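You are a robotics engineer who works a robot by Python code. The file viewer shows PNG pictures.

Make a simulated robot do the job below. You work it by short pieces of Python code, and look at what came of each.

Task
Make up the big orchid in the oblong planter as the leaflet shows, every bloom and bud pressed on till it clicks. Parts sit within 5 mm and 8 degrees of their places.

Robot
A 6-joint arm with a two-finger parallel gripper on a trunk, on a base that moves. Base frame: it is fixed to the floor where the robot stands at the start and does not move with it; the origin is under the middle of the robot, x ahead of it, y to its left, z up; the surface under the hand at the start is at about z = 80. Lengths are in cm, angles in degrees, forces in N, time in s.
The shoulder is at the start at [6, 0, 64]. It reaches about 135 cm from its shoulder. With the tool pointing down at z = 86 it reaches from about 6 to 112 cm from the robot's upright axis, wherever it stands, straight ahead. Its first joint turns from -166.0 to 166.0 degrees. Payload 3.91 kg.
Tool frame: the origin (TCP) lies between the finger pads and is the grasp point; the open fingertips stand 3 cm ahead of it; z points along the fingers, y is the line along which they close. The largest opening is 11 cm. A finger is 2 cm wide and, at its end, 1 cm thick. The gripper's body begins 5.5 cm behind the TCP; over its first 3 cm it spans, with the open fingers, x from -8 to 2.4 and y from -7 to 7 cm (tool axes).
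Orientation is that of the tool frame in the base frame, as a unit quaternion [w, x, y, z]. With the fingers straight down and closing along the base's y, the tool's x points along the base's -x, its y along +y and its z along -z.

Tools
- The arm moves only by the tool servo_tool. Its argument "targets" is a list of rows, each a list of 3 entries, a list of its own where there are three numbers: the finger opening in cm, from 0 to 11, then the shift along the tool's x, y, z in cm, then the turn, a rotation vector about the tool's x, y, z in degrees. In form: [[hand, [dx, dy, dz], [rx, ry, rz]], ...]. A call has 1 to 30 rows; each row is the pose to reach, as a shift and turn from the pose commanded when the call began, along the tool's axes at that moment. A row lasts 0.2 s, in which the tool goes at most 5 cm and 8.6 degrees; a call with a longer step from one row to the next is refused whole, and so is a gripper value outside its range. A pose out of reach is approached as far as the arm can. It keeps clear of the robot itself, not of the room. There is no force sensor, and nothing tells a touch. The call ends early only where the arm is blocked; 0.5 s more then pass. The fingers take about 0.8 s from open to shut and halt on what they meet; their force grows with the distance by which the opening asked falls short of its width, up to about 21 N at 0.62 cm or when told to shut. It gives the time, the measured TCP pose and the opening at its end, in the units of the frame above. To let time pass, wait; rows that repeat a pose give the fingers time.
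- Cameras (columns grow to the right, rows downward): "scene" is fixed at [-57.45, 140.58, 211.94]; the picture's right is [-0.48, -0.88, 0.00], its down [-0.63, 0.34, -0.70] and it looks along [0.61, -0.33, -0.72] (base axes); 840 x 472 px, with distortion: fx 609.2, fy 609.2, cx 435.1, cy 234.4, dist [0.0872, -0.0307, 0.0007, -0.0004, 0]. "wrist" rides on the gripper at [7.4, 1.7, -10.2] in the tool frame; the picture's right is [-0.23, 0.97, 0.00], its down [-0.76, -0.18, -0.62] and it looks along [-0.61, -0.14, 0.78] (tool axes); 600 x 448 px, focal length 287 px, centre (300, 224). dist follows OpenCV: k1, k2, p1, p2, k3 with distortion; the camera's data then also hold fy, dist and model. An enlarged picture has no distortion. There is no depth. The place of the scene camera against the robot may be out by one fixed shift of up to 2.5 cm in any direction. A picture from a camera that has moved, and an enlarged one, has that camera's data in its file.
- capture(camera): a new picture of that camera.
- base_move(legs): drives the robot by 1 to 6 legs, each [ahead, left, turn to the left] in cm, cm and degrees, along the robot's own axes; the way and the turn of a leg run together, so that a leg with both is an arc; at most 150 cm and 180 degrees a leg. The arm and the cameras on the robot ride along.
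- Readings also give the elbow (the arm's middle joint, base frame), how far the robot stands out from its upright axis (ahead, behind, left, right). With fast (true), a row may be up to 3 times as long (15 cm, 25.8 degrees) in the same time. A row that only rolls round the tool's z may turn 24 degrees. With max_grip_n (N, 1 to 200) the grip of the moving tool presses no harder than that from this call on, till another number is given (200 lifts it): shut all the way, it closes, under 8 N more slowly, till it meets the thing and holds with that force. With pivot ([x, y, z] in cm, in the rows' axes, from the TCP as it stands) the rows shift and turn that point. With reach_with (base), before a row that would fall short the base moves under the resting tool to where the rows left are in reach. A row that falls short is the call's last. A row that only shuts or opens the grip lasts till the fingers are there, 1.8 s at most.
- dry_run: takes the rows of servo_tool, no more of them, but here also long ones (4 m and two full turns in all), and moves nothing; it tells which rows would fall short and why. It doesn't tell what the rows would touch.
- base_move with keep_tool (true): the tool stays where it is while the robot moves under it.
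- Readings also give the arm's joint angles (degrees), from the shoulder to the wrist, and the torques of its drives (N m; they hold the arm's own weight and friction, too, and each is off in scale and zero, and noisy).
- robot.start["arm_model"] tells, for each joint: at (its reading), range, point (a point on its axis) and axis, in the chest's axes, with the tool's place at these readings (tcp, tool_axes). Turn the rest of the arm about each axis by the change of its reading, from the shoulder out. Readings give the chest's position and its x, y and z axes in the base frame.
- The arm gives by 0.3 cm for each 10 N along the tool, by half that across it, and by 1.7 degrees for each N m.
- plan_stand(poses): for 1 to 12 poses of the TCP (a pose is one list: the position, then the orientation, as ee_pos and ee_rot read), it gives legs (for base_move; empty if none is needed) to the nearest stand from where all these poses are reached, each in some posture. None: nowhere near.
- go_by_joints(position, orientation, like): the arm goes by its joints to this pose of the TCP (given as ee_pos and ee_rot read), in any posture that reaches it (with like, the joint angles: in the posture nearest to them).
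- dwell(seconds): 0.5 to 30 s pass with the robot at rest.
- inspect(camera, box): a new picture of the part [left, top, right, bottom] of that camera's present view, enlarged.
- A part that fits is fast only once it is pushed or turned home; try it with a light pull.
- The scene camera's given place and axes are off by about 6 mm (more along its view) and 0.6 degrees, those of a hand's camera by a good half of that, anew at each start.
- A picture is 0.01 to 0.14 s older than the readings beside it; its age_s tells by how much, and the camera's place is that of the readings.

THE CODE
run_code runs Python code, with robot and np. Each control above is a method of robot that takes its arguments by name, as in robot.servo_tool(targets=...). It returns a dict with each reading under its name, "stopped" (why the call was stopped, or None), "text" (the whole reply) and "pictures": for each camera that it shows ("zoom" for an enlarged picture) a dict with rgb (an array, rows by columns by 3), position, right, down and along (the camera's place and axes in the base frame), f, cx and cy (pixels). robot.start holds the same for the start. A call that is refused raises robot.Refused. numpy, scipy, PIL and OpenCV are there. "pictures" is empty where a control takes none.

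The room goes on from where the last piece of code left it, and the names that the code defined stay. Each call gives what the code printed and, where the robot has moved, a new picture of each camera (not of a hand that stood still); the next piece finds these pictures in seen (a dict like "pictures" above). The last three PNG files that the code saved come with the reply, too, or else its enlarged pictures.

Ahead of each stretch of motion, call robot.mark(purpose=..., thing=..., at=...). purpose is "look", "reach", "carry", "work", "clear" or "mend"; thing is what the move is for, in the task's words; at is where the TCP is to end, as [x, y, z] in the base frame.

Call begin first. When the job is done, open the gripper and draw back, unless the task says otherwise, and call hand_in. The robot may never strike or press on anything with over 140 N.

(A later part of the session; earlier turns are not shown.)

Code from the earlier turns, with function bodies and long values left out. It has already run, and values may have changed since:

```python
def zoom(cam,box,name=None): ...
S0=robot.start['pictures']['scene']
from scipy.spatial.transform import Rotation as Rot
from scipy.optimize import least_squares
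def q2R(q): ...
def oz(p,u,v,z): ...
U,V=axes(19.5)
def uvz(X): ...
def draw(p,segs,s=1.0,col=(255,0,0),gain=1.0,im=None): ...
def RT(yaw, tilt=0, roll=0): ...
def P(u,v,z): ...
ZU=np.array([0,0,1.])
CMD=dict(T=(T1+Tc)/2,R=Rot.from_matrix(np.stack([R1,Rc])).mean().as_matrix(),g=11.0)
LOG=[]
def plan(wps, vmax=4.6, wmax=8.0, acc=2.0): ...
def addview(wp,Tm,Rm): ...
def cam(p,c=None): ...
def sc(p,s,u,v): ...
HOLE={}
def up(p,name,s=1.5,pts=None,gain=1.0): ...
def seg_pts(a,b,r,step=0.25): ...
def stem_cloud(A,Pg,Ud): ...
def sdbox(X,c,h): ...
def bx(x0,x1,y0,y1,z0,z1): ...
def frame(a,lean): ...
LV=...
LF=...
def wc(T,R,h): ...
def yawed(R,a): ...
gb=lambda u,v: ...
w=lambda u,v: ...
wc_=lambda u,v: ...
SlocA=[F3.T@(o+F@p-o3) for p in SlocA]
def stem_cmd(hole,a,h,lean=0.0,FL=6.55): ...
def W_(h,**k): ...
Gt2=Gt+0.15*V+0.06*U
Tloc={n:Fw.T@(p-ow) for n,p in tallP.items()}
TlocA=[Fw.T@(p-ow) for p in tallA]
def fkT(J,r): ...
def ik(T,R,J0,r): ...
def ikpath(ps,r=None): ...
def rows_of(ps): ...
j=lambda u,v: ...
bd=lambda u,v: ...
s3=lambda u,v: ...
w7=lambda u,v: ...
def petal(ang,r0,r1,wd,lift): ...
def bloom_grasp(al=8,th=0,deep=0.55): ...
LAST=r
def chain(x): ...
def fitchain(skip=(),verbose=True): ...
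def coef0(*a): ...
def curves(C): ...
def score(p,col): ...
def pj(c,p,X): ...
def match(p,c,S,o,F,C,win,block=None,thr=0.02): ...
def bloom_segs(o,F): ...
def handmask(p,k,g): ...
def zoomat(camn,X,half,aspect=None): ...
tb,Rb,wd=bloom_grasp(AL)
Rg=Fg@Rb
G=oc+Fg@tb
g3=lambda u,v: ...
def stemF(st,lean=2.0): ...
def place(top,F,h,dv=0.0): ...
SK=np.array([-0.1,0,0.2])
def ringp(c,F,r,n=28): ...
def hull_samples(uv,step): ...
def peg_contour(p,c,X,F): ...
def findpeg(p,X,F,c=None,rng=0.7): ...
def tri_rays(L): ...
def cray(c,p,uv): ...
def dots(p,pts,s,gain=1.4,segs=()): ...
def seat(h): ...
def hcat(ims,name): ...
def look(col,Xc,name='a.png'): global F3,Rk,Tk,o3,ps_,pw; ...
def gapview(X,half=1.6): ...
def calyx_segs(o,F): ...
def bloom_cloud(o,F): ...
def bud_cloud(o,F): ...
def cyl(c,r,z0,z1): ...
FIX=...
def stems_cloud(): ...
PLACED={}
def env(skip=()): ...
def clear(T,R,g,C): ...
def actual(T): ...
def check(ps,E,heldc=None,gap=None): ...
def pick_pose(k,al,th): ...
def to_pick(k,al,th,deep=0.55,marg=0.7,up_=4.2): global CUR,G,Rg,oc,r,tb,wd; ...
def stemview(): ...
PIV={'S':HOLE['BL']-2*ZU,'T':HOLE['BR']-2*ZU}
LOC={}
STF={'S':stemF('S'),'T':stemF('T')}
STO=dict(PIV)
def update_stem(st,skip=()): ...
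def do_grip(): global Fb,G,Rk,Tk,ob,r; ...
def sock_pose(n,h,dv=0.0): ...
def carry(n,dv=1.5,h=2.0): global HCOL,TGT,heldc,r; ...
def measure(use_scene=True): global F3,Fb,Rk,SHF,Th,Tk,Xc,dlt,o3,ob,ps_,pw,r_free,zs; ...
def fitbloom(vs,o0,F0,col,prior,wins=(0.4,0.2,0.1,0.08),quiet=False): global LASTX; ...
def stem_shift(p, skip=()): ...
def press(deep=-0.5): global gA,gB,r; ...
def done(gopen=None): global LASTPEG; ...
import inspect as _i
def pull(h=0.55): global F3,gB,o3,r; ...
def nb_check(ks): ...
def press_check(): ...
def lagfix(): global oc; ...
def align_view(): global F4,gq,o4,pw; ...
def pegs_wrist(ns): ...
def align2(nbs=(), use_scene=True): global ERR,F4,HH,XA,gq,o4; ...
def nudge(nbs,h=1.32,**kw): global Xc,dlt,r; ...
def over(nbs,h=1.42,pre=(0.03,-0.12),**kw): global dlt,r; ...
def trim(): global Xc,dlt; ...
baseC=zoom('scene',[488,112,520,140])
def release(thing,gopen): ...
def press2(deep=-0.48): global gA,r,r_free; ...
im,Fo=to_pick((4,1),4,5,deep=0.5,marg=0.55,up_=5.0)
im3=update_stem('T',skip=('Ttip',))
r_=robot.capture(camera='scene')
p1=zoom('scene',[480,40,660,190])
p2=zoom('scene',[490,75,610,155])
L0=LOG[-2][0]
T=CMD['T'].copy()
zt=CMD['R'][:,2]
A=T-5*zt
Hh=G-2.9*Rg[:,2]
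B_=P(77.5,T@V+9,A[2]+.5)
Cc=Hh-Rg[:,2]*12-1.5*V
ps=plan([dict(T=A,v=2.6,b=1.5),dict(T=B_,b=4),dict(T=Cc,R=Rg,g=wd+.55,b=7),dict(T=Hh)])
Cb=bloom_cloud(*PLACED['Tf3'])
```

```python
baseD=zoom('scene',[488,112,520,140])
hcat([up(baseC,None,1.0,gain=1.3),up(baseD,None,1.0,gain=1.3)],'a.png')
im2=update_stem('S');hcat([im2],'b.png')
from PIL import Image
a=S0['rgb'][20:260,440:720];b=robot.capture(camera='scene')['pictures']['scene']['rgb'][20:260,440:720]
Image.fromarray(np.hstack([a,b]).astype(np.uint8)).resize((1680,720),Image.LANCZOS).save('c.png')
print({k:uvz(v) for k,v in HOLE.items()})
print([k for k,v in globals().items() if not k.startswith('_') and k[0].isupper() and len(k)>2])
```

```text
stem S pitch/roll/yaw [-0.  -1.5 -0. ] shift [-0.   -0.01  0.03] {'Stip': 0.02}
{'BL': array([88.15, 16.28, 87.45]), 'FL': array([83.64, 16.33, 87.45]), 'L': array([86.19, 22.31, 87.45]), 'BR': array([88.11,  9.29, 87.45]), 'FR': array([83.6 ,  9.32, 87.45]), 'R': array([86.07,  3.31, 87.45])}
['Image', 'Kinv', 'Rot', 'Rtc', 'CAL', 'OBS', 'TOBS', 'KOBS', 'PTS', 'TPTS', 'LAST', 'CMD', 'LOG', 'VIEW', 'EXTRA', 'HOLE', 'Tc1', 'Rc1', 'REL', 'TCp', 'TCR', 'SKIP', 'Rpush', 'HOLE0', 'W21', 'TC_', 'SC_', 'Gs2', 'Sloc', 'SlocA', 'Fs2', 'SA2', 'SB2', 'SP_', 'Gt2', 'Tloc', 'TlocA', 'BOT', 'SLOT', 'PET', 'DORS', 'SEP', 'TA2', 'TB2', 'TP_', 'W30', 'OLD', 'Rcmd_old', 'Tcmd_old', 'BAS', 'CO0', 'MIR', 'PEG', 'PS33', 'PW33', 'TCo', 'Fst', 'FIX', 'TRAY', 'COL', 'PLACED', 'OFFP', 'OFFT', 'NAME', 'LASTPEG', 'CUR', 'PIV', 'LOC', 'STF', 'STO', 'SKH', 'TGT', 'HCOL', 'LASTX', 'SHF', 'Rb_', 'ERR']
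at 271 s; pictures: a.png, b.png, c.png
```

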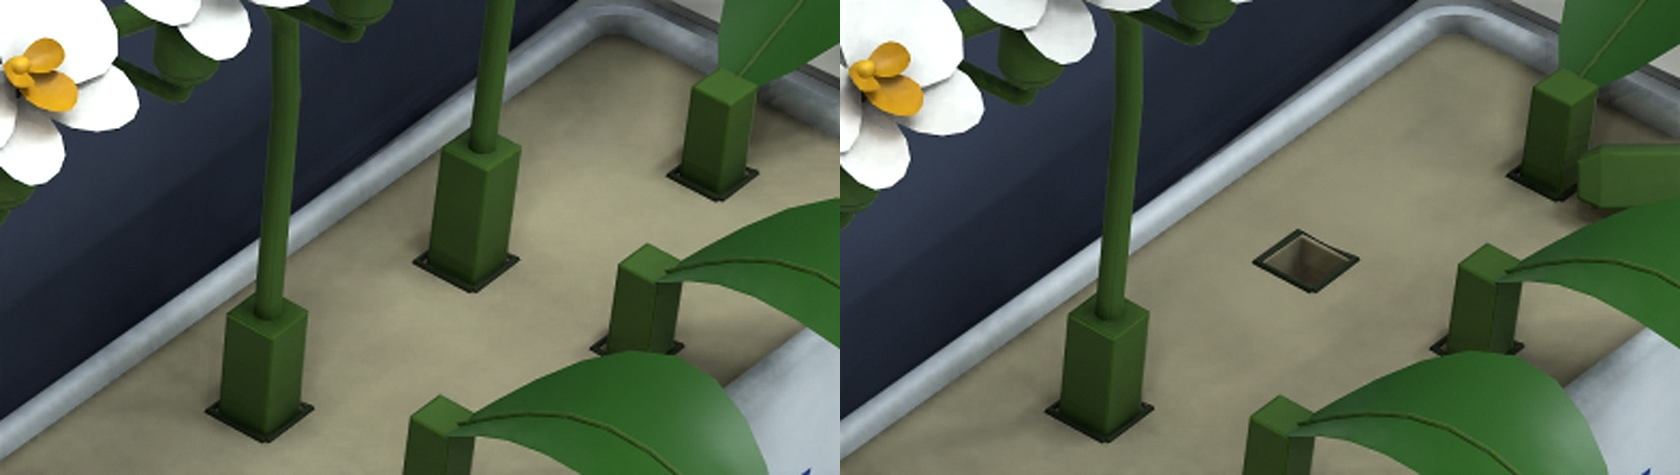

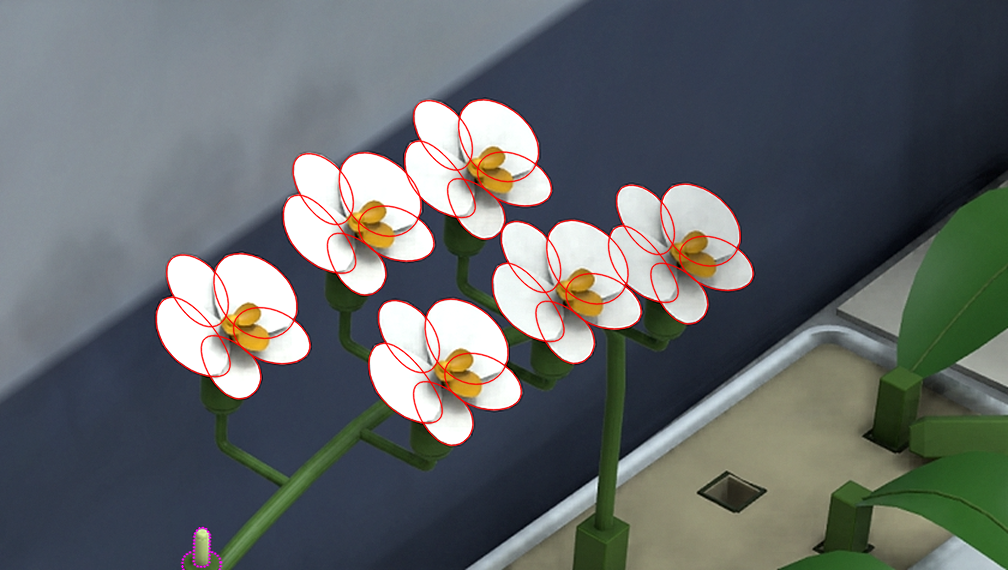

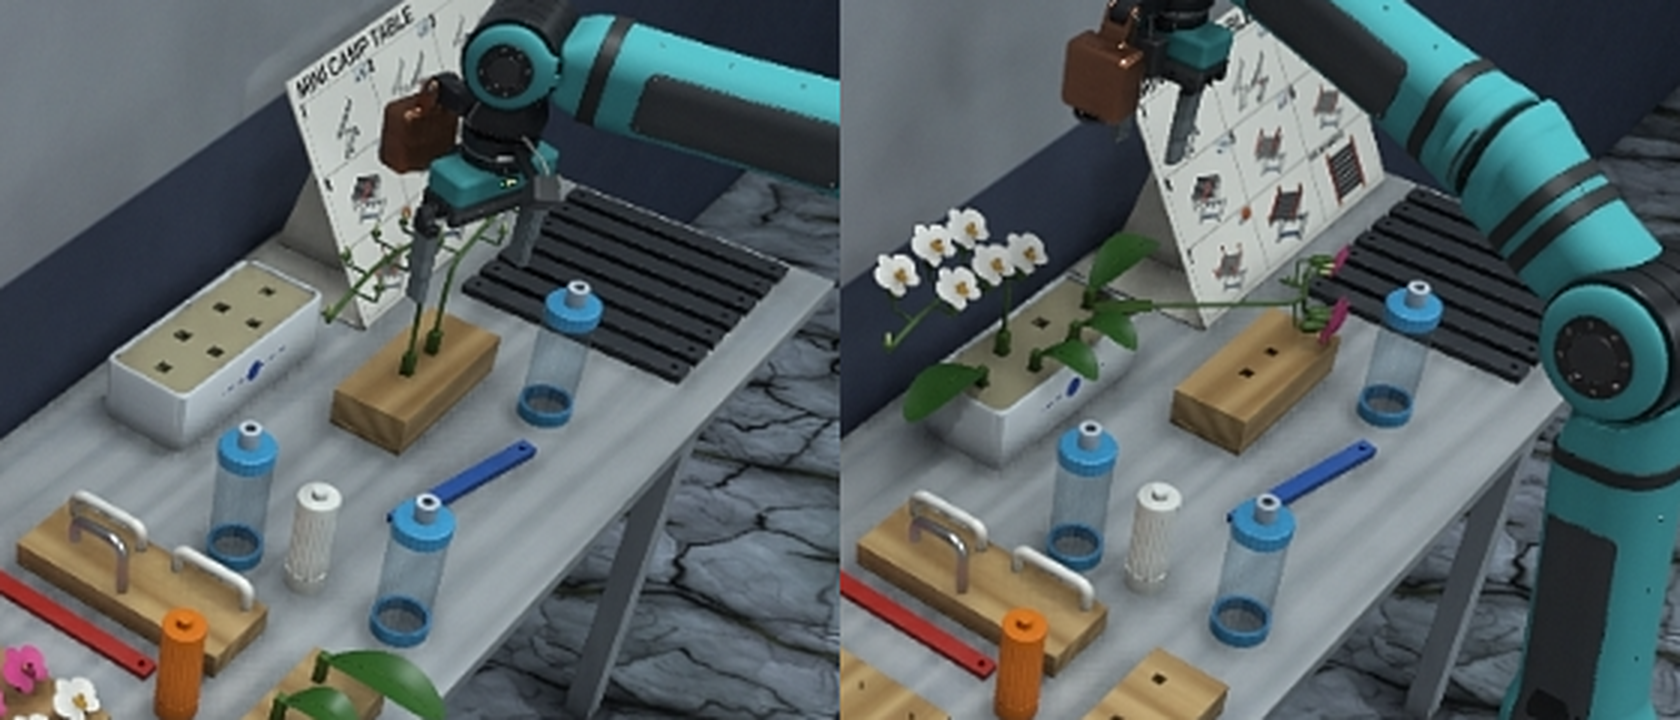

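```python
import linecache
cells={k:''.join(v[2]) for k,v in linecache.cache.items() if k.startswith('code') and len(v)>2}
for k,v in cells.items():
    if 'TlocA' in v or 'Tloc' in v or 'Gt2' in v: print(k,len(v),[l for l in v.split('\n') if 'mark(' in l][:2])
print(np.round(TlocA,2));print({n:np.round(v,2) for n,v in LOC.items() if n[0]=='T'})
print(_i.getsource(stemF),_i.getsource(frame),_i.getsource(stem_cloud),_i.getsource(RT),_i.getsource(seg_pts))
print(uvz(PIV['T']),uvz(STO['T']),np.round([uvz(STF['T'][:,i]) for i in range(3)],3))
```

```text
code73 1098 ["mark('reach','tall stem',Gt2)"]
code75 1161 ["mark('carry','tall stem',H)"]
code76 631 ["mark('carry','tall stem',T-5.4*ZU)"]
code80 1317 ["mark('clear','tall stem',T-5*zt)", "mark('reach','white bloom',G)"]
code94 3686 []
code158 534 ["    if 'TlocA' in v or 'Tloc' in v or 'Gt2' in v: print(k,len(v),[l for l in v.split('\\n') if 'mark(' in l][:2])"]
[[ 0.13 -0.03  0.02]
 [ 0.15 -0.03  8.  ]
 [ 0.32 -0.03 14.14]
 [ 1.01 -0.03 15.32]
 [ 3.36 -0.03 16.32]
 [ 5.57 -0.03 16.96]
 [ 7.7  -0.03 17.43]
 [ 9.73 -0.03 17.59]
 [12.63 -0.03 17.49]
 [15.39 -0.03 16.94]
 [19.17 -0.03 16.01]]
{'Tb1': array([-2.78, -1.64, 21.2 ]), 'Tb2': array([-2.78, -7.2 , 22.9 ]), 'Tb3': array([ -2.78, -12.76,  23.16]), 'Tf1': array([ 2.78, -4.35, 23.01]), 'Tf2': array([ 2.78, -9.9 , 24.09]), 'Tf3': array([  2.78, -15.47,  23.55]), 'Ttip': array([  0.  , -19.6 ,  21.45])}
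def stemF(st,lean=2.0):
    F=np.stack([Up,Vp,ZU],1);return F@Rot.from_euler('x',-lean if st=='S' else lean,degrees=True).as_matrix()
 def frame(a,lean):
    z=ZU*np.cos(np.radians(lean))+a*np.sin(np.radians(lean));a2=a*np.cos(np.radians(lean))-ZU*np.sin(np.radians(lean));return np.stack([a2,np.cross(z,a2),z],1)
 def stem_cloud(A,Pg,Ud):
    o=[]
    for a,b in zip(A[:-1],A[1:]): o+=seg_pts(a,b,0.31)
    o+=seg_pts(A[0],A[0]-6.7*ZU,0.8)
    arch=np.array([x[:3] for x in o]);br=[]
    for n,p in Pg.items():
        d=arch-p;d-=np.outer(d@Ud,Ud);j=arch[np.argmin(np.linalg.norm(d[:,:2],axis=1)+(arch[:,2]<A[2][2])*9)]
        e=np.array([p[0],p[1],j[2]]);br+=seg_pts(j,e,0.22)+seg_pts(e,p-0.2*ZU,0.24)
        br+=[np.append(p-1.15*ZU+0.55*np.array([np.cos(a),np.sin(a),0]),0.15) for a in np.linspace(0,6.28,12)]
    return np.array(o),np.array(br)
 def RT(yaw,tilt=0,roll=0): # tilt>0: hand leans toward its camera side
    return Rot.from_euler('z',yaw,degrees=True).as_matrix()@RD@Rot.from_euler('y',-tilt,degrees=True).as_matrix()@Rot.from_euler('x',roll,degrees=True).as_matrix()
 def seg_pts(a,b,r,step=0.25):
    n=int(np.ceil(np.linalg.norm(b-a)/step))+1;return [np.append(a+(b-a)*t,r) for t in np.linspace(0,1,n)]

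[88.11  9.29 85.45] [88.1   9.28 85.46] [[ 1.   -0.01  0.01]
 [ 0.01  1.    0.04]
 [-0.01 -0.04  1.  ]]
at 271 s; pictures: none, as the robot has not moved
```

```python
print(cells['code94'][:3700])
print(uvz(Gt2),np.round([uvz(x) for x in Tloc[:3]],2) if hasattr(Tloc,'__len__') and not isinstance(Tloc,dict) else Tloc)
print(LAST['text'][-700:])
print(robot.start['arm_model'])
```

```text
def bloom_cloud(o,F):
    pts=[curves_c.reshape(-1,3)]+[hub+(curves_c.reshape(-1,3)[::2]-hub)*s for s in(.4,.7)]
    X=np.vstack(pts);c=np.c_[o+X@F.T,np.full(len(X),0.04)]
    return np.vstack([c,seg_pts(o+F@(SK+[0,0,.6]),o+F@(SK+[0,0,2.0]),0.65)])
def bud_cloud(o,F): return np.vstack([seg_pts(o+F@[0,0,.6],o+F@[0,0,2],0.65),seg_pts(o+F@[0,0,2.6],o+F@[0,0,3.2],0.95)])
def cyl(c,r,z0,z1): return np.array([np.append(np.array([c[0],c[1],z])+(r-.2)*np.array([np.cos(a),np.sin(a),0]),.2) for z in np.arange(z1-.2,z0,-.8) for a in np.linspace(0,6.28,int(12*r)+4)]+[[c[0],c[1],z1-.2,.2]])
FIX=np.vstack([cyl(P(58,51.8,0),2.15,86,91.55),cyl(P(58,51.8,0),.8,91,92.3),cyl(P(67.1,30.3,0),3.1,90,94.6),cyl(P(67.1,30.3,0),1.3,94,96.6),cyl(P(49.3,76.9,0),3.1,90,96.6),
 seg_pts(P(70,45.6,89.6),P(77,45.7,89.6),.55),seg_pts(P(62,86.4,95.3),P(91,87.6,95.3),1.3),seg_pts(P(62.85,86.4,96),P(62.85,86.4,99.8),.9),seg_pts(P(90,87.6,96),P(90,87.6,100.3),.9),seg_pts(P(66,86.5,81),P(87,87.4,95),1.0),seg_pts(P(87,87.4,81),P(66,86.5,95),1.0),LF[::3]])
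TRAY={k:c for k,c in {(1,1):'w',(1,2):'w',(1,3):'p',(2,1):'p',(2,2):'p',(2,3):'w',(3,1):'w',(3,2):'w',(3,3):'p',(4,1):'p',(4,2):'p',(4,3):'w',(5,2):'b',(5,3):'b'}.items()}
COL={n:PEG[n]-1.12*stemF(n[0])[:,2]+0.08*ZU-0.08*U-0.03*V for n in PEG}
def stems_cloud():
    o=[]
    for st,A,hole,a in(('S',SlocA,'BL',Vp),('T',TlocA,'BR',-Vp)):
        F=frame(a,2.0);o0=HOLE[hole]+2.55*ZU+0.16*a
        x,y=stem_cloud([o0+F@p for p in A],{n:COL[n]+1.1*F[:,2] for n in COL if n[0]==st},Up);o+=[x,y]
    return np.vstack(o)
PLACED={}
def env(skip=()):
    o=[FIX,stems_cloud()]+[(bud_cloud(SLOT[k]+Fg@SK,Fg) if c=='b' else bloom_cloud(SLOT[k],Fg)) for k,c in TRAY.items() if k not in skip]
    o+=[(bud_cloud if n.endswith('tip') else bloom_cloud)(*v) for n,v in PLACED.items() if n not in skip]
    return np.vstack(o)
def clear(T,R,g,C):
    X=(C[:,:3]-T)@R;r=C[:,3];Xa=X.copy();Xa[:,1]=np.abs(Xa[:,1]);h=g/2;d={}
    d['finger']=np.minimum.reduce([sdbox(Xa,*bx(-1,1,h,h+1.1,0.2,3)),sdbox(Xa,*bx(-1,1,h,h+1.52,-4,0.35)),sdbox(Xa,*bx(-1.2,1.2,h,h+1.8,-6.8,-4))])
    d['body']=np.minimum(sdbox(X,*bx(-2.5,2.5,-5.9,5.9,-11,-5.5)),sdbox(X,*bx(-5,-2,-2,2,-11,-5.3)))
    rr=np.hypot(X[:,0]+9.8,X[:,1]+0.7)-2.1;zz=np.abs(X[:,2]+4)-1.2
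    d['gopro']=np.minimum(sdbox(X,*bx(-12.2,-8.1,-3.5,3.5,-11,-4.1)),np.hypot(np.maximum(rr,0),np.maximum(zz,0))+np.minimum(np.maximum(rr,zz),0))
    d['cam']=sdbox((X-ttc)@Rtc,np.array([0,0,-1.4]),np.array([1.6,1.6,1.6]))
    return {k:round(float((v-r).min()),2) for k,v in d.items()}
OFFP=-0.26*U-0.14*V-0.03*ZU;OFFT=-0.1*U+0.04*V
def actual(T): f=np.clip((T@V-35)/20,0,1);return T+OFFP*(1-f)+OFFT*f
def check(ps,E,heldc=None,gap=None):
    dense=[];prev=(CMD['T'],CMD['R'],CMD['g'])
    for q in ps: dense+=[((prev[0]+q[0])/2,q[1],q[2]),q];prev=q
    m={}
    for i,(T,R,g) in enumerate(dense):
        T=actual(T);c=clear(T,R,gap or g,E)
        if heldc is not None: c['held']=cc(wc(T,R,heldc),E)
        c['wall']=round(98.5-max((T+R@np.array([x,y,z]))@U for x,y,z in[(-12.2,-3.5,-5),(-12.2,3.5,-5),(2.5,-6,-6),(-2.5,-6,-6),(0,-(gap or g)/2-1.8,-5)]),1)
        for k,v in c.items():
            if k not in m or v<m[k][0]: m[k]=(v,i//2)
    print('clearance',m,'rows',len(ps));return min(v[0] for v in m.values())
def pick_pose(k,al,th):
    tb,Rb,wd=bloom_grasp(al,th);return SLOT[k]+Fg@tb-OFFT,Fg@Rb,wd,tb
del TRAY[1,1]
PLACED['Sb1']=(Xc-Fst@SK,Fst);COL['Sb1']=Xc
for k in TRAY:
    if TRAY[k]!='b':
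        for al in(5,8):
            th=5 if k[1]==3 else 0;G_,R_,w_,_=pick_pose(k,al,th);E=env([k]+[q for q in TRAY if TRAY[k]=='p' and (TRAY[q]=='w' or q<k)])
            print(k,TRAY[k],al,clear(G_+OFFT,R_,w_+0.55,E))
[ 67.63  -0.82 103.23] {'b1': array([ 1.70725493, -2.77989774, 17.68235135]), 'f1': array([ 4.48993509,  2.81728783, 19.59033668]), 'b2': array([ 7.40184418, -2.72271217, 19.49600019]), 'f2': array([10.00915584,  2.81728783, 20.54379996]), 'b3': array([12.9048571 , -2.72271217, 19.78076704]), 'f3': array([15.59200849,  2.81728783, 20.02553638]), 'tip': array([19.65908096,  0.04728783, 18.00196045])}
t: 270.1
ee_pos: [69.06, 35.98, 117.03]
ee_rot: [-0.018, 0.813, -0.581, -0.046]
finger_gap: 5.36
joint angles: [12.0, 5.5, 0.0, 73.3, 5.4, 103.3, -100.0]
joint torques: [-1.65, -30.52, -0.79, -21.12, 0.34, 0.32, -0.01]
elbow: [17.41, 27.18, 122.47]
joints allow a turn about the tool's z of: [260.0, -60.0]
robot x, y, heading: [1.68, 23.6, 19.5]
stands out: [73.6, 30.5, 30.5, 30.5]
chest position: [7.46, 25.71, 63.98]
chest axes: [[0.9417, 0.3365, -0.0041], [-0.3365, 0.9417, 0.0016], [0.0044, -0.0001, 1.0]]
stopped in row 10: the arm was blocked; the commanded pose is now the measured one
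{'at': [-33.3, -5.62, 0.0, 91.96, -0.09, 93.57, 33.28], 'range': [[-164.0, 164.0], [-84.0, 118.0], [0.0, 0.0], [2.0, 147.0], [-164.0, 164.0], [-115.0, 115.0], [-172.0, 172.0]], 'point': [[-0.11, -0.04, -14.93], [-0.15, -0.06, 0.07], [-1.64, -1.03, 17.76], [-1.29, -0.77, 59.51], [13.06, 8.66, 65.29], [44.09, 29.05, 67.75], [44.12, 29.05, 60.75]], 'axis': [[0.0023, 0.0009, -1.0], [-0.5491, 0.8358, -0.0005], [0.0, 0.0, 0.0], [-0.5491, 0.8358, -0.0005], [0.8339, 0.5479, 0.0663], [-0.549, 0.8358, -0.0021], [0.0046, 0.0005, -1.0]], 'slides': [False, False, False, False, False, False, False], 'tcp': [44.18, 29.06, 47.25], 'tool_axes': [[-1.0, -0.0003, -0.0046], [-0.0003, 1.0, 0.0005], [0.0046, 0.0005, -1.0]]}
at 271 s; pictures: none, as the robot has not moved
```

```python
K=addview(robot.capture(camera='wrist')['pictures']['wrist'],np.array(LAST['ee_pos']),q2R(LAST['ee_rot']))
def zavg(box,n=3,camera='scene'):
    acc=[zoom(camera,box) for _ in range(n)];p=dict(acc[0]);p['rgb']=np.mean([a['rgb'] for a in acc],0);return p
ZA=zavg([560,88,610,136]);ZB=zavg([515,98,565,128]);WW=robot.capture(camera='wrist')['pictures']['wrist']
print(ZA['rgb'].shape,ZB['rgb'].shape)
hcat([up(ZA,None,2.0,gain=1.5)],'a.png');hcat([up(ZB,None,2.0,gain=1.5)],'b.png');hcat([up(WW,None,2.0,gain=1.3)],'c.png')
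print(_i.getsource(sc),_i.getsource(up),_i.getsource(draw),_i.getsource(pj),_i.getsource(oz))
```

```text
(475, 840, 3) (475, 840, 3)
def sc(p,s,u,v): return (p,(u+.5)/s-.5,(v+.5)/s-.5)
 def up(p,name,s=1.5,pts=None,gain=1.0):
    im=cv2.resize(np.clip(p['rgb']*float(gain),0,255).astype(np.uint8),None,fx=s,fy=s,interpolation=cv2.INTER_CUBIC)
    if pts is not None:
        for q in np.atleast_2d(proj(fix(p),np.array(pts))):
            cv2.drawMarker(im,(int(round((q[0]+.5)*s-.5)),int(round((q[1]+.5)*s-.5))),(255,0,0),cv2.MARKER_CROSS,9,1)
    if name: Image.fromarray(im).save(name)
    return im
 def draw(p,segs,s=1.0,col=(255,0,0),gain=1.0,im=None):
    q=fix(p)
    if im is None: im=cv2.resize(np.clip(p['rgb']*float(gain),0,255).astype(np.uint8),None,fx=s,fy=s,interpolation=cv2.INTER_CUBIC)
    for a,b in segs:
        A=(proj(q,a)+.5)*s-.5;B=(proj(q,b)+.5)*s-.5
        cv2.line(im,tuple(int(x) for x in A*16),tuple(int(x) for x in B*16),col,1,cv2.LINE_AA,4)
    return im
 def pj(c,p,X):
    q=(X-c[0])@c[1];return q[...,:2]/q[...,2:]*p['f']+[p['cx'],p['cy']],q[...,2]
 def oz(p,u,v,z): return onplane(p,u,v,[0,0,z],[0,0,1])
at 271 s; pictures: a.png, b.png, c.png
```

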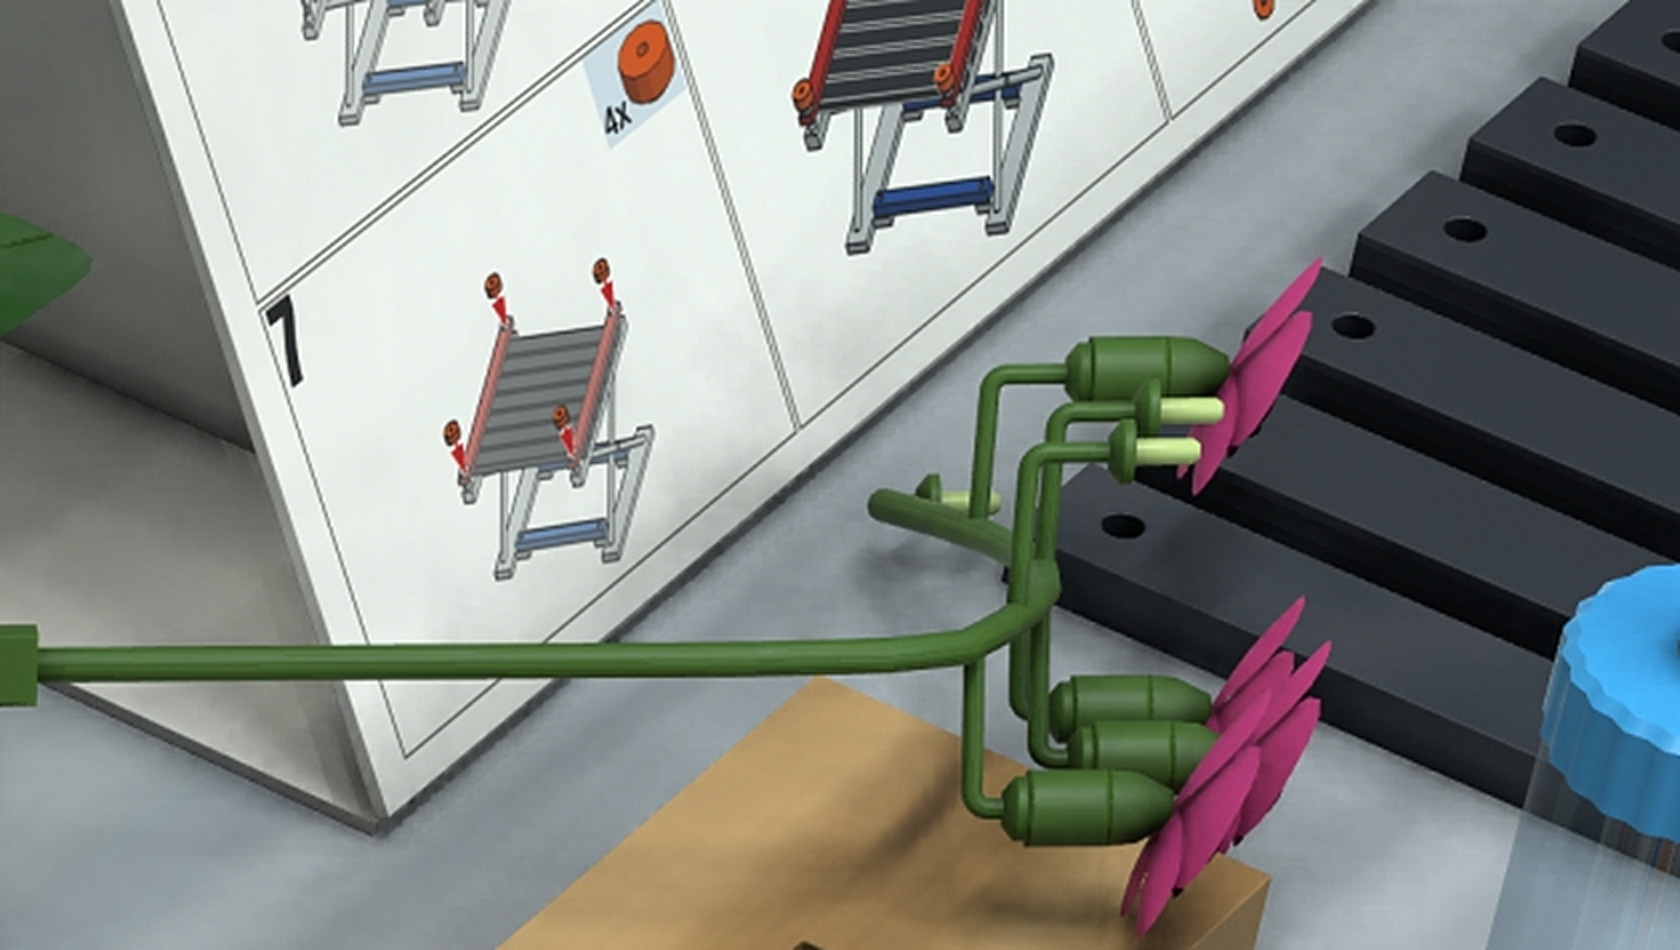

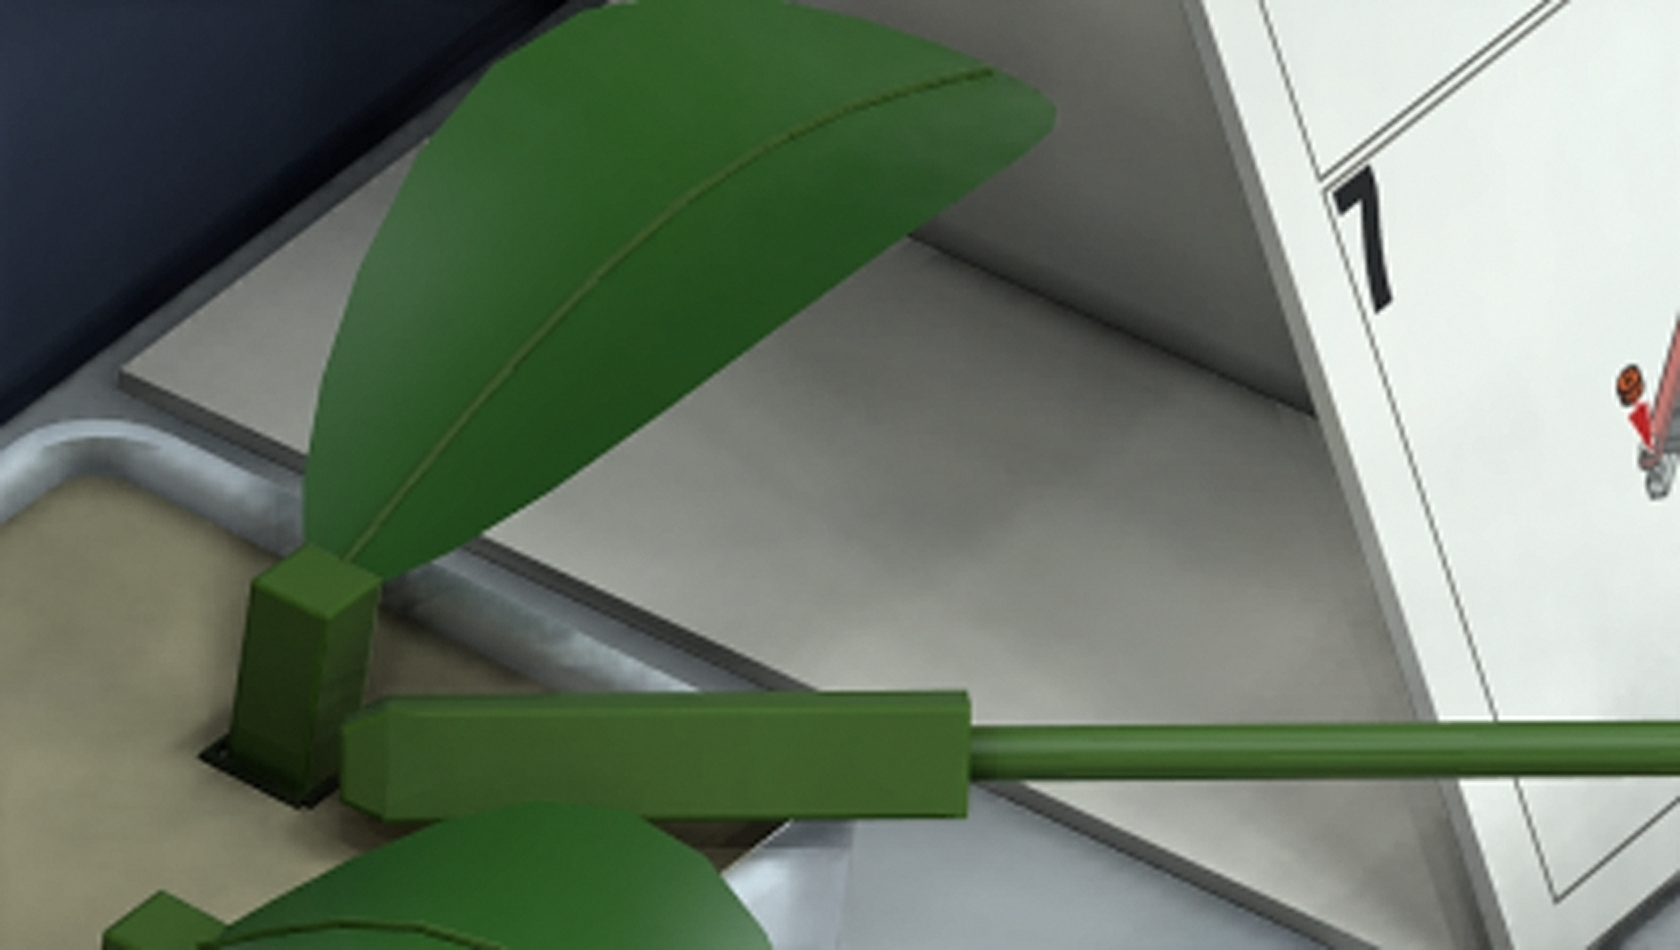

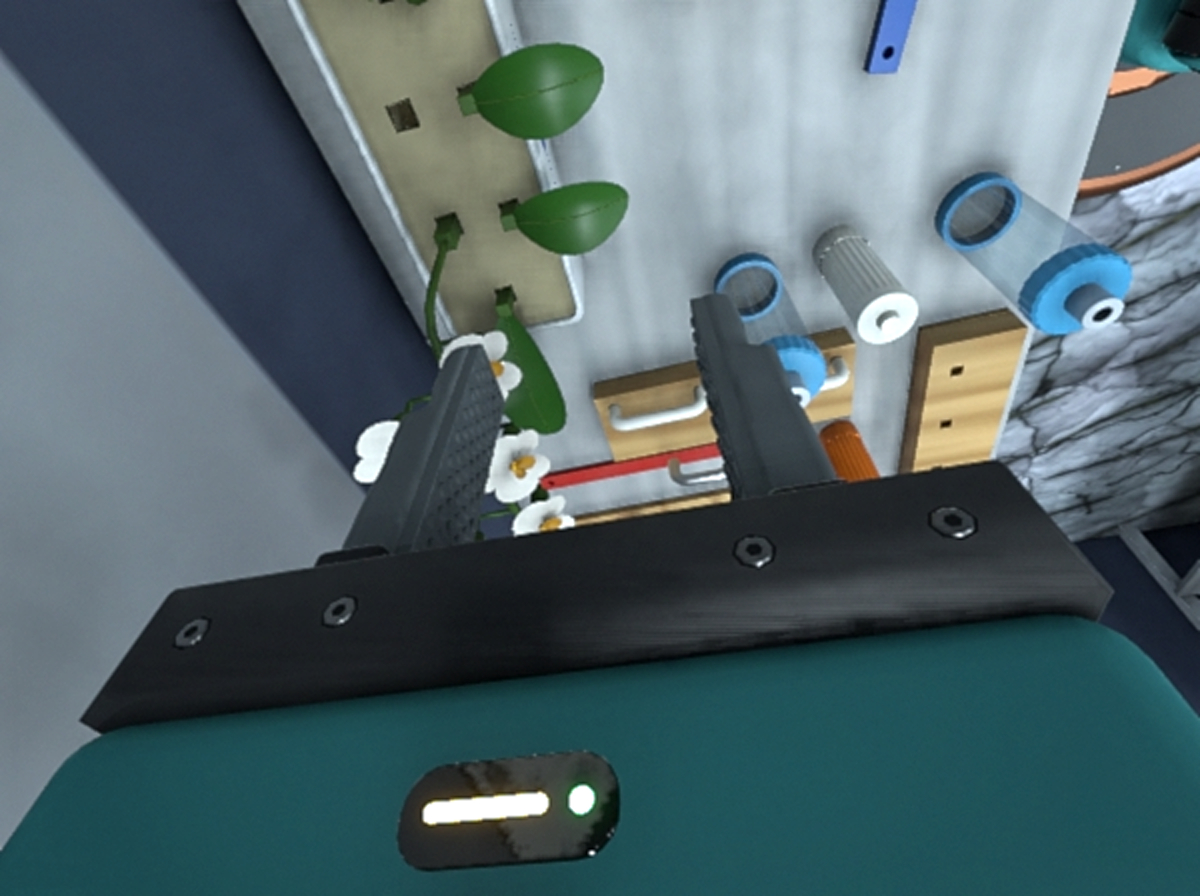

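```python
ez=np.array([0,0,1.])
obs=[(ZA,2,LOC['Tf1'],(1131,451)),(ZA,2,LOC['Tf1']+1.12*ez,(1198,451)),(ZA,2,LOC['Tf2'],(1156,408)),(ZA,2,LOC['Tf2']+1.12*ez,(1222,408)),(ZA,2,LOC['Ttip']+1.12*ez,(999,500)),
(ZA,2,LOC['Tf3'],(1092,368)),(ZA,2,LOC['Tb1'],(1032,808)),(ZA,2,LOC['Tb2'],(1095,750)),(ZA,2,LOC['Tb3'],(1076,707)),(ZB,2,np.array([0,0,4.55]),(969,752))]
def pose6(x): return x[:3],Rot.from_rotvec(x[3:6]).as_matrix()
sz=-0.746*U-0.67*V;sz/=np.linalg.norm(sz);F0=np.stack([ZU,np.cross(sz,ZU),sz],1)
I3=np.eye(3)
BLC={n:bloom_cloud(LOC[n]-SK,I3) for n in LOC if n[0]=='T' and n!='Ttip'}
def f(x,wc_=1):
    o,F=pose6(x);r=[]
    for p,s,L,uv in obs:
        q,d=pj(cam(p),p,o+F@L);r+=list((q-np.array(sc(p,s,*uv)[1:]))*d/p['f']/.05)
    r.append(wc_*((o+BLC['Tb1'][:,:3]@F.T)[:,2].min()-84.85)/.1)
    return np.array(r)
for w in (0,1):
    s=least_squares(f,np.r_[P(83,1,88.5),Rot.from_matrix(F0).as_rotvec()],args=(w,));oL,FL_=pose6(s.x)
    print(w,np.abs(s.fun).max().round(1),'origin',uvz(oL),'back',uvz(FL_[:,0]),'arch',uvz(-FL_[:,1]),'z',uvz(FL_[:,2]))
    print('  lows',{n:uvz(min(oL+BLC[n][:,:3]@FL_.T,key=lambda q:q[2])).tolist() for n in('Tb1','Tb2','Tb3')})
for nm,L in [('bottom',[0,0,-2.45]),('blocktop',[0,0,4.55]),('bend',[0,-.3,18.7])]+[(n,LOC[n]) for n in LOC if n[0]=='T']: print(nm,uvz(oL+FL_@np.array(L)))
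print('bottom px',(pj(cam(ZB),ZB,oL+FL_@np.array([0,0,-2.45]))[0]*2).round())
ZC=zavg([535,110,625,180]);ZD=zavg([590,100,660,170]);hcat([up(ZC,None,2.0,gain=1.2)],'a.png');hcat([up(ZD,None,1.5,gain=1.2)],'b.png')
```

```text
0 2.1 origin [83.29  2.81 88.32] back [ 0.33 -0.32  0.89] arch [ 0.49 -0.74 -0.46] z [-0.81 -0.59  0.09]
  lows {'Tb1': [64.72, -11.44, 84.82], 'Tb2': [66.07, -16.57, 82.44], 'Tb3': [68.59, -20.86, 79.94]}
1 2.1 origin [83.27  2.86 88.35] back [ 0.33 -0.32  0.89] arch [ 0.49 -0.74 -0.46] z [-0.81 -0.59  0.09]
  lows {'Tb1': [64.7, -11.4, 84.85], 'Tb2': [66.06, -16.52, 82.47], 'Tb3': [68.57, -20.81, 79.97]}
bottom [85.24  4.29 88.13]
blocktop [79.61  0.19 88.77]
bend [68.36 -8.33 89.92]
Tb1 [66.08 -9.9  87.07]
Tb2 [ 67.43 -15.02  84.7 ]
Tb3 [ 69.94 -19.31  82.19]
Tf1 [ 67.81 -14.75  90.93]
Tf2 [ 69.66 -19.52  88.5 ]
Tf3 [ 72.82 -23.34  85.92]
Ttip [ 75.6  -24.29  81.39]
bottom px [305. 768.]
at 271 s; pictures: a.png, b.png
```

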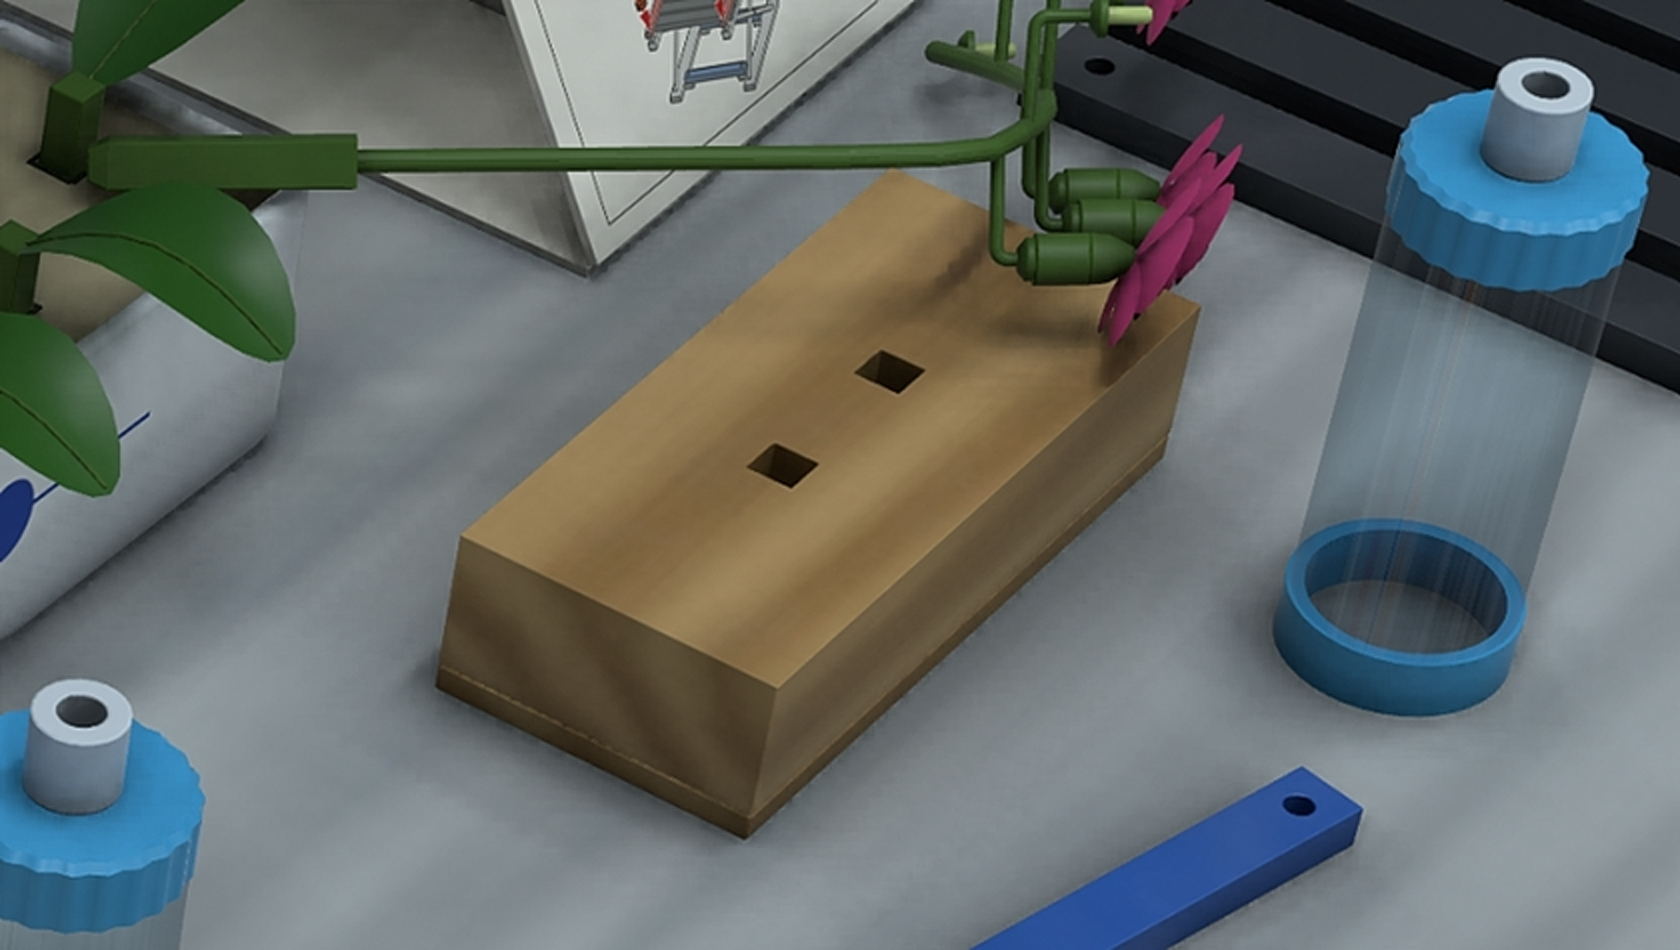

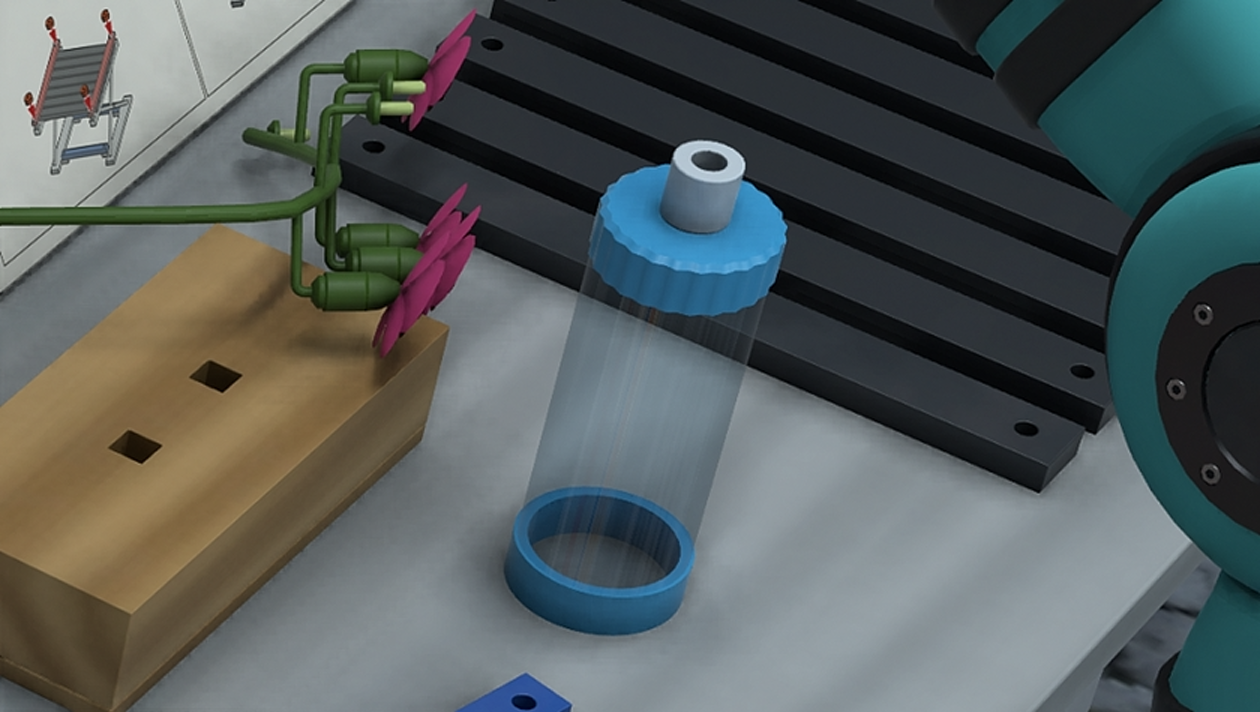

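```python
c_=lambda u,v,z:oz(*sc(ZC,2,u,v),z)
ST=[c_(*q,84.85) for q in[(461,536),(777,687),(1199,307),(894,168)]];print('stand',[uvz(x).tolist() for x in ST],'foot',uvz(c_(747,838,80)))
print('holes',uvz(c_(783,465,84.85)),uvz(c_(890,371,84.85)))
b0=c_(1398,640,80);print('bottle base',uvz(b0),'ring top',uvz(c_(1403,592,82)),'cap',uvz(c_(1525,160,94.6)),'spout',uvz(c_(1545,85,96.6)),'r',np.linalg.norm(c_(1647,175,94.6)-c_(1402,150,94.6))/2)
print('leaflet corner',uvz(c_(592,275,80)))
d_=lambda u,v,z:oz(*sc(ZD,1.5,u,v),z)
print('slat',uvz(d_(1039,491,80)),uvz(d_(1047,465,81.3)),uvz(d_(341,160,81.3)))
w_=lambda u,v,z:oz(*sc(WW,2,u,v),z)
print('filter',uvz(w_(840,255,80.5)),uvz(w_(880,317,91.55)),'bottle2',uvz(w_(978,212,81.5)),uvz(w_(1102,313,96.6)),'bottle1',uvz(w_(748,287,81.5)))
print(LV.shape,LF.shape,uvz(LV[:,:3].max(0)*[0,0,1]),np.array([uvz(x[:3]) for x in LF[::40]]).min(0),np.array([uvz(x[:3]) for x in LF[::40]]).max(0))
for k,v in cells.items():
    if 'LF=' in v or 'LV=' in v: print(k,[l for l in v.split('\n') if 'LF=' in l or 'LV=' in l])
```

```text
stand [[71.69, 6.34, 84.85], [62.8, 6.12, 84.85], [63.19, -13.75, 84.85], [72.08, -13.69, 84.85]] foot [62.86  5.9  80.  ]
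holes [67.41 -1.29 84.85] [67.52 -6.3  84.85]
bottle base [ 55.   -11.41  80.  ] ring top [ 54.92 -10.66  82.  ] cap [ 55.03 -11.09  94.6 ] spout [ 55.11 -11.25  96.6 ] r 2.826841096709053
leaflet corner [ 78.44 -10.73  80.  ]
slat [ 46.37 -25.46  80.  ] [ 46.3  -25.16  81.3 ] [ 73.16 -24.51  81.3 ]
filter [58.75 29.17 80.5 ] [59.55 28.39 91.55] bottle2 [48.38 27.57 81.5 ] [48.26 27.88 96.6 ] bottle1 [66.84 29.66 81.5 ]
(740, 4) (2000, 4) [ 0.    0.   91.55] [ 78.5 -42.6  80. ] [ 93.66 -10.6  106.5 ]
code64 ["LV=np.vstack([leaf_cloud(HOLE['L']+2.2*ZU,Vp,12,2.6,1.9),leaf_cloud(HOLE['R']+2.2*ZU,-Vp,12,2.6,1.9),leaf_cloud(HOLE['FL']+2.2*ZU,-Up,7.6,2.2,1.7),leaf_cloud(HOLE['FR']+2.2*ZU,-Up,7.6,2.2,1.7)])", 'LF=np.array([np.append(P(78.5+15*t+0.02*(-10.4-v),v,80+26.5*t),0.5) for t in np.linspace(0,1,40) for v in np.arange(-10.6,-50,-0.8)])']
at 271 s; pictures: none, as the robot has not moved
```

```python
def boxtop(u0,u1,v0,v1,z,step=.7,zlow=None):
    o=[np.append(P(u,v,z-.1),.1) for u in np.linspace(u0,u1,int((u1-u0)/step)+2) for v in np.linspace(v0,v1,int((v1-v0)/step)+2)]
    return np.array(o)
B3=np.vstack([cyl(P(55,-11.1,0),2.95,82,94.7),cyl(P(55.05,-11.2,0),1.2,94,96.7)])
STAND=boxtop(62.9,72,-13.8,6.3,84.85);PLANT=boxtop(80.6,91.4,0.2,25.6,88.0)
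OTH=np.vstack([cyl(P(59.2,28.8,0),2.2,86,92.4),cyl(P(48.3,27.7,0),3.1,90,94.6),cyl(P(48.3,27.7,0),1.3,94,96.7)])
def stem_local(st,placed):
    A=TlocA if st=='T' else SlocA;s=-1 if st=='T' else 1
    A=[np.array([0,s*(p[0]-0.13),p[2]+4.55]) for p in A];o=[]
    for a,b in zip(A[:-1],A[1:]): o+=seg_pts(a,b,0.31)
    shaft=np.array(o);o=seg_pts(np.array([0,0,-1.3]),np.array([0,0,3.9]),0.8)
    for n,p in LOC.items():
        if n[0]!=st: continue
        j=shaft[np.argmin(np.abs(shaft[:,1]-p[1])+(shaft[:,2]<18.7+(st=='S')*-7)*9),:3];e=np.array([p[0],p[1],j[2]])
        o+=seg_pts(j,e,.22)+seg_pts(e,p+0.9*ez,.24)+[np.append(p-.1*ez+.5*np.array([np.cos(a),np.sin(a),0]),.15) for a in np.linspace(0,6.28,12)]
        if n in placed: o+=list(bloom_cloud(p-SK,I3))
    return shaft,np.array(o)
TSH,TBR=stem_local('T',PLACED);SSH,SBR=stem_local('S',PLACED)
SW=wc(STO['S'],STF['S'],np.vstack([SSH,SBR]))
WORLD=np.vstack([FIX,B3,STAND,PLANT,OTH,LV,SW])
def clear2(T,R,g,C):
    d=clear(T,R,g,C);X=(C[:,:3]-T)@R;r=C[:,3]
    rr=np.hypot(X[:,0],X[:,1])-4.0;zz=np.abs(X[:,2]+13.5)-2.5
    fl=np.hypot(np.maximum(rr,0),np.maximum(zz,0))+np.minimum(np.maximum(rr,zz),0)
    d['back']=round(float((np.minimum.reduce([fl,np.linalg.norm(X-[0,0,-20.5],axis=1)-6.3,sdbox(X,*bx(-11.5,-3,-2,2,-15.5,-10)),sdbox(X,*bx(2,8.5,-1,3.5,-15,-11.5))])-r).min()),2)
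    return d
HP=np.array([[x,y,z] for x in(-12.2,-8.1) for y in(-3.5,3.5) for z in(-11,-4.1)]+[[x,y,z] for x in(-2.5,2.5) for y in(-5.9,5.9) for z in(-11,-5.5)]+[[x,y,z] for x in(5.5,9.8) for y in(0,3.6) for z in(-13,-8.5)])
def planes(T,R):
    X=T+HP@R.T;W=T-20.5*R[:,2];return dict(wall=round(98.5-max((X@U).max(),W@U+5.3),1),table=round(min(X[:,2].min(),W[2]-6)-80,1))
def sgrasp(th,rho,zc,dep=2.1):
    t,p=np.radians([th,rho]);h=np.cos(t)*np.array([np.sin(p),np.cos(p),0])+np.sin(t)*ez;y=np.array([np.cos(p),-np.sin(p),0]);z=-h
    return np.array([0,-.15,zc])+dep*h,np.stack([np.cross(y,z),y,z],1)
oF,FF=PIV['T'],stemF('T',0.5)
WL=WORLD[np.linalg.norm(WORLD[:,:3]-P(62,-5,92),axis=1)<30];WF=WORLD[np.linalg.norm(WORLD[:,:3]-P(88,15,105),axis=1)<25]
res=[]
for th in(35,40,45,50,55,60,65,70):
  for rho in(0,10,20,30,40):
    for zc in(17.5,18.3):
        t,Q=sgrasp(th,rho,zc);own=clear2(t,Q,2.2,TBR)
        T1,R1=oL+FL_@t,FL_@Q;a={**clear2(T1,R1,2.2,WL),**planes(T1,R1)};b=clear2(T1-4*R1[:,2],R1,2.2,WL)
        T2,R2=oF+FF@t,FF@Q;c={**clear2(T2,R2,2.2,WF),**planes(T2,R2)}
        m=lambda d:(min(d,key=d.get),float(min(d.values())))
        res.append((min(m(own)[1],m(a)[1],m(b)[1],m(c)[1]),th,rho,zc,m(own),m(a),m(b),m(c)))
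for x in sorted(res,key=lambda x:-x[0])[:22]: print(x)
```

```text
(-1.91, 55, 30, 18.3, ('finger', 1.05), ('back', -1.91), ('body', -1.85), ('wall', -1.5))
(-2.08, 50, 20, 18.3, ('finger', 1.27), ('back', -2.08), ('body', -1.64), ('wall', 0.0))
(-2.09, 40, 20, 18.3, ('finger', 1.32), ('back', -2.09), ('gopro', -1.56), ('wall', -0.9))
(-2.09, 45, 20, 17.5, ('gopro', 1.29), ('back', -2.09), ('body', -1.41), ('wall', -0.5))
(-2.09, 45, 20, 18.3, ('finger', 1.3), ('back', -2.09), ('body', -1.7), ('wall', -0.5))
(-2.12, 40, 0, 18.3, ('finger', 1.24), ('back', -2.12), ('body', -1.69), ('cam', -1.19))
(-2.12, 40, 20, 17.5, ('gopro', 1.44), ('back', -2.12), ('gopro', -1.96), ('wall', -0.9))
(-2.12, 55, 30, 17.5, ('gopro', 0.62), ('back', -2.12), ('body', -1.54), ('wall', -1.5))
(-2.13, 40, 10, 18.3, ('finger', 1.39), ('back', -2.13), ('gopro', -1.56), ('cam', -0.51))
(-2.14, 50, 20, 17.5, ('gopro', 1.3), ('back', -2.14), ('body', -1.65), ('wall', 0.0))
(-2.17, 35, 20, 17.5, ('gopro', 1.78), ('gopro', -2.14), ('gopro', -2.17), ('wall', -1.3))
(-2.17, 50, 10, 17.5, ('gopro', 1.3), ('back', -2.17), ('body', -1.69), ('cam', 0.35))
(-2.19, 35, 10, 18.3, ('finger', 1.37), ('gopro', -2.19), ('gopro', -2.18), ('back', -1.13))
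(-2.19, 40, 10, 17.5, ('gopro', 1.42), ('back', -2.19), ('gopro', -2.05), ('back', -0.59))
(-2.19, 45, 10, 17.5, ('gopro', 1.28), ('back', -2.19), ('body', -1.43), ('cam', -0.51))
(-2.19, 45, 10, 18.3, ('finger', 1.38), ('back', -2.19), ('body', -1.67), ('cam', 0.17))
(-2.19, 50, 10, 18.3, ('finger', 1.36), ('back', -2.19), ('body', -1.65), ('cam', 0.97))
(-2.2, 40, 0, 17.5, ('gopro', 1.4), ('back', -2.2), ('gopro', -2.03), ('cam', -1.46))
(-2.2, 45, 0, 17.5, ('gopro', 1.29), ('back', -2.2), ('body', -1.43), ('cam', -0.83))
(-2.2, 45, 0, 18.3, ('finger', 1.22), ('back', -2.2), ('body', -1.41), ('cam', -0.13))
(-2.2, 50, 30, 17.5, ('gopro', 1.36), ('back', -1.71), ('body', -1.41), ('wall', -2.2))
(-2.2, 50, 30, 18.3, ('finger', 1.11), ('back', -1.49), ('body', -1.41), ('wall', -2.2))
at 271 s; pictures: none, as the robot has not moved
```

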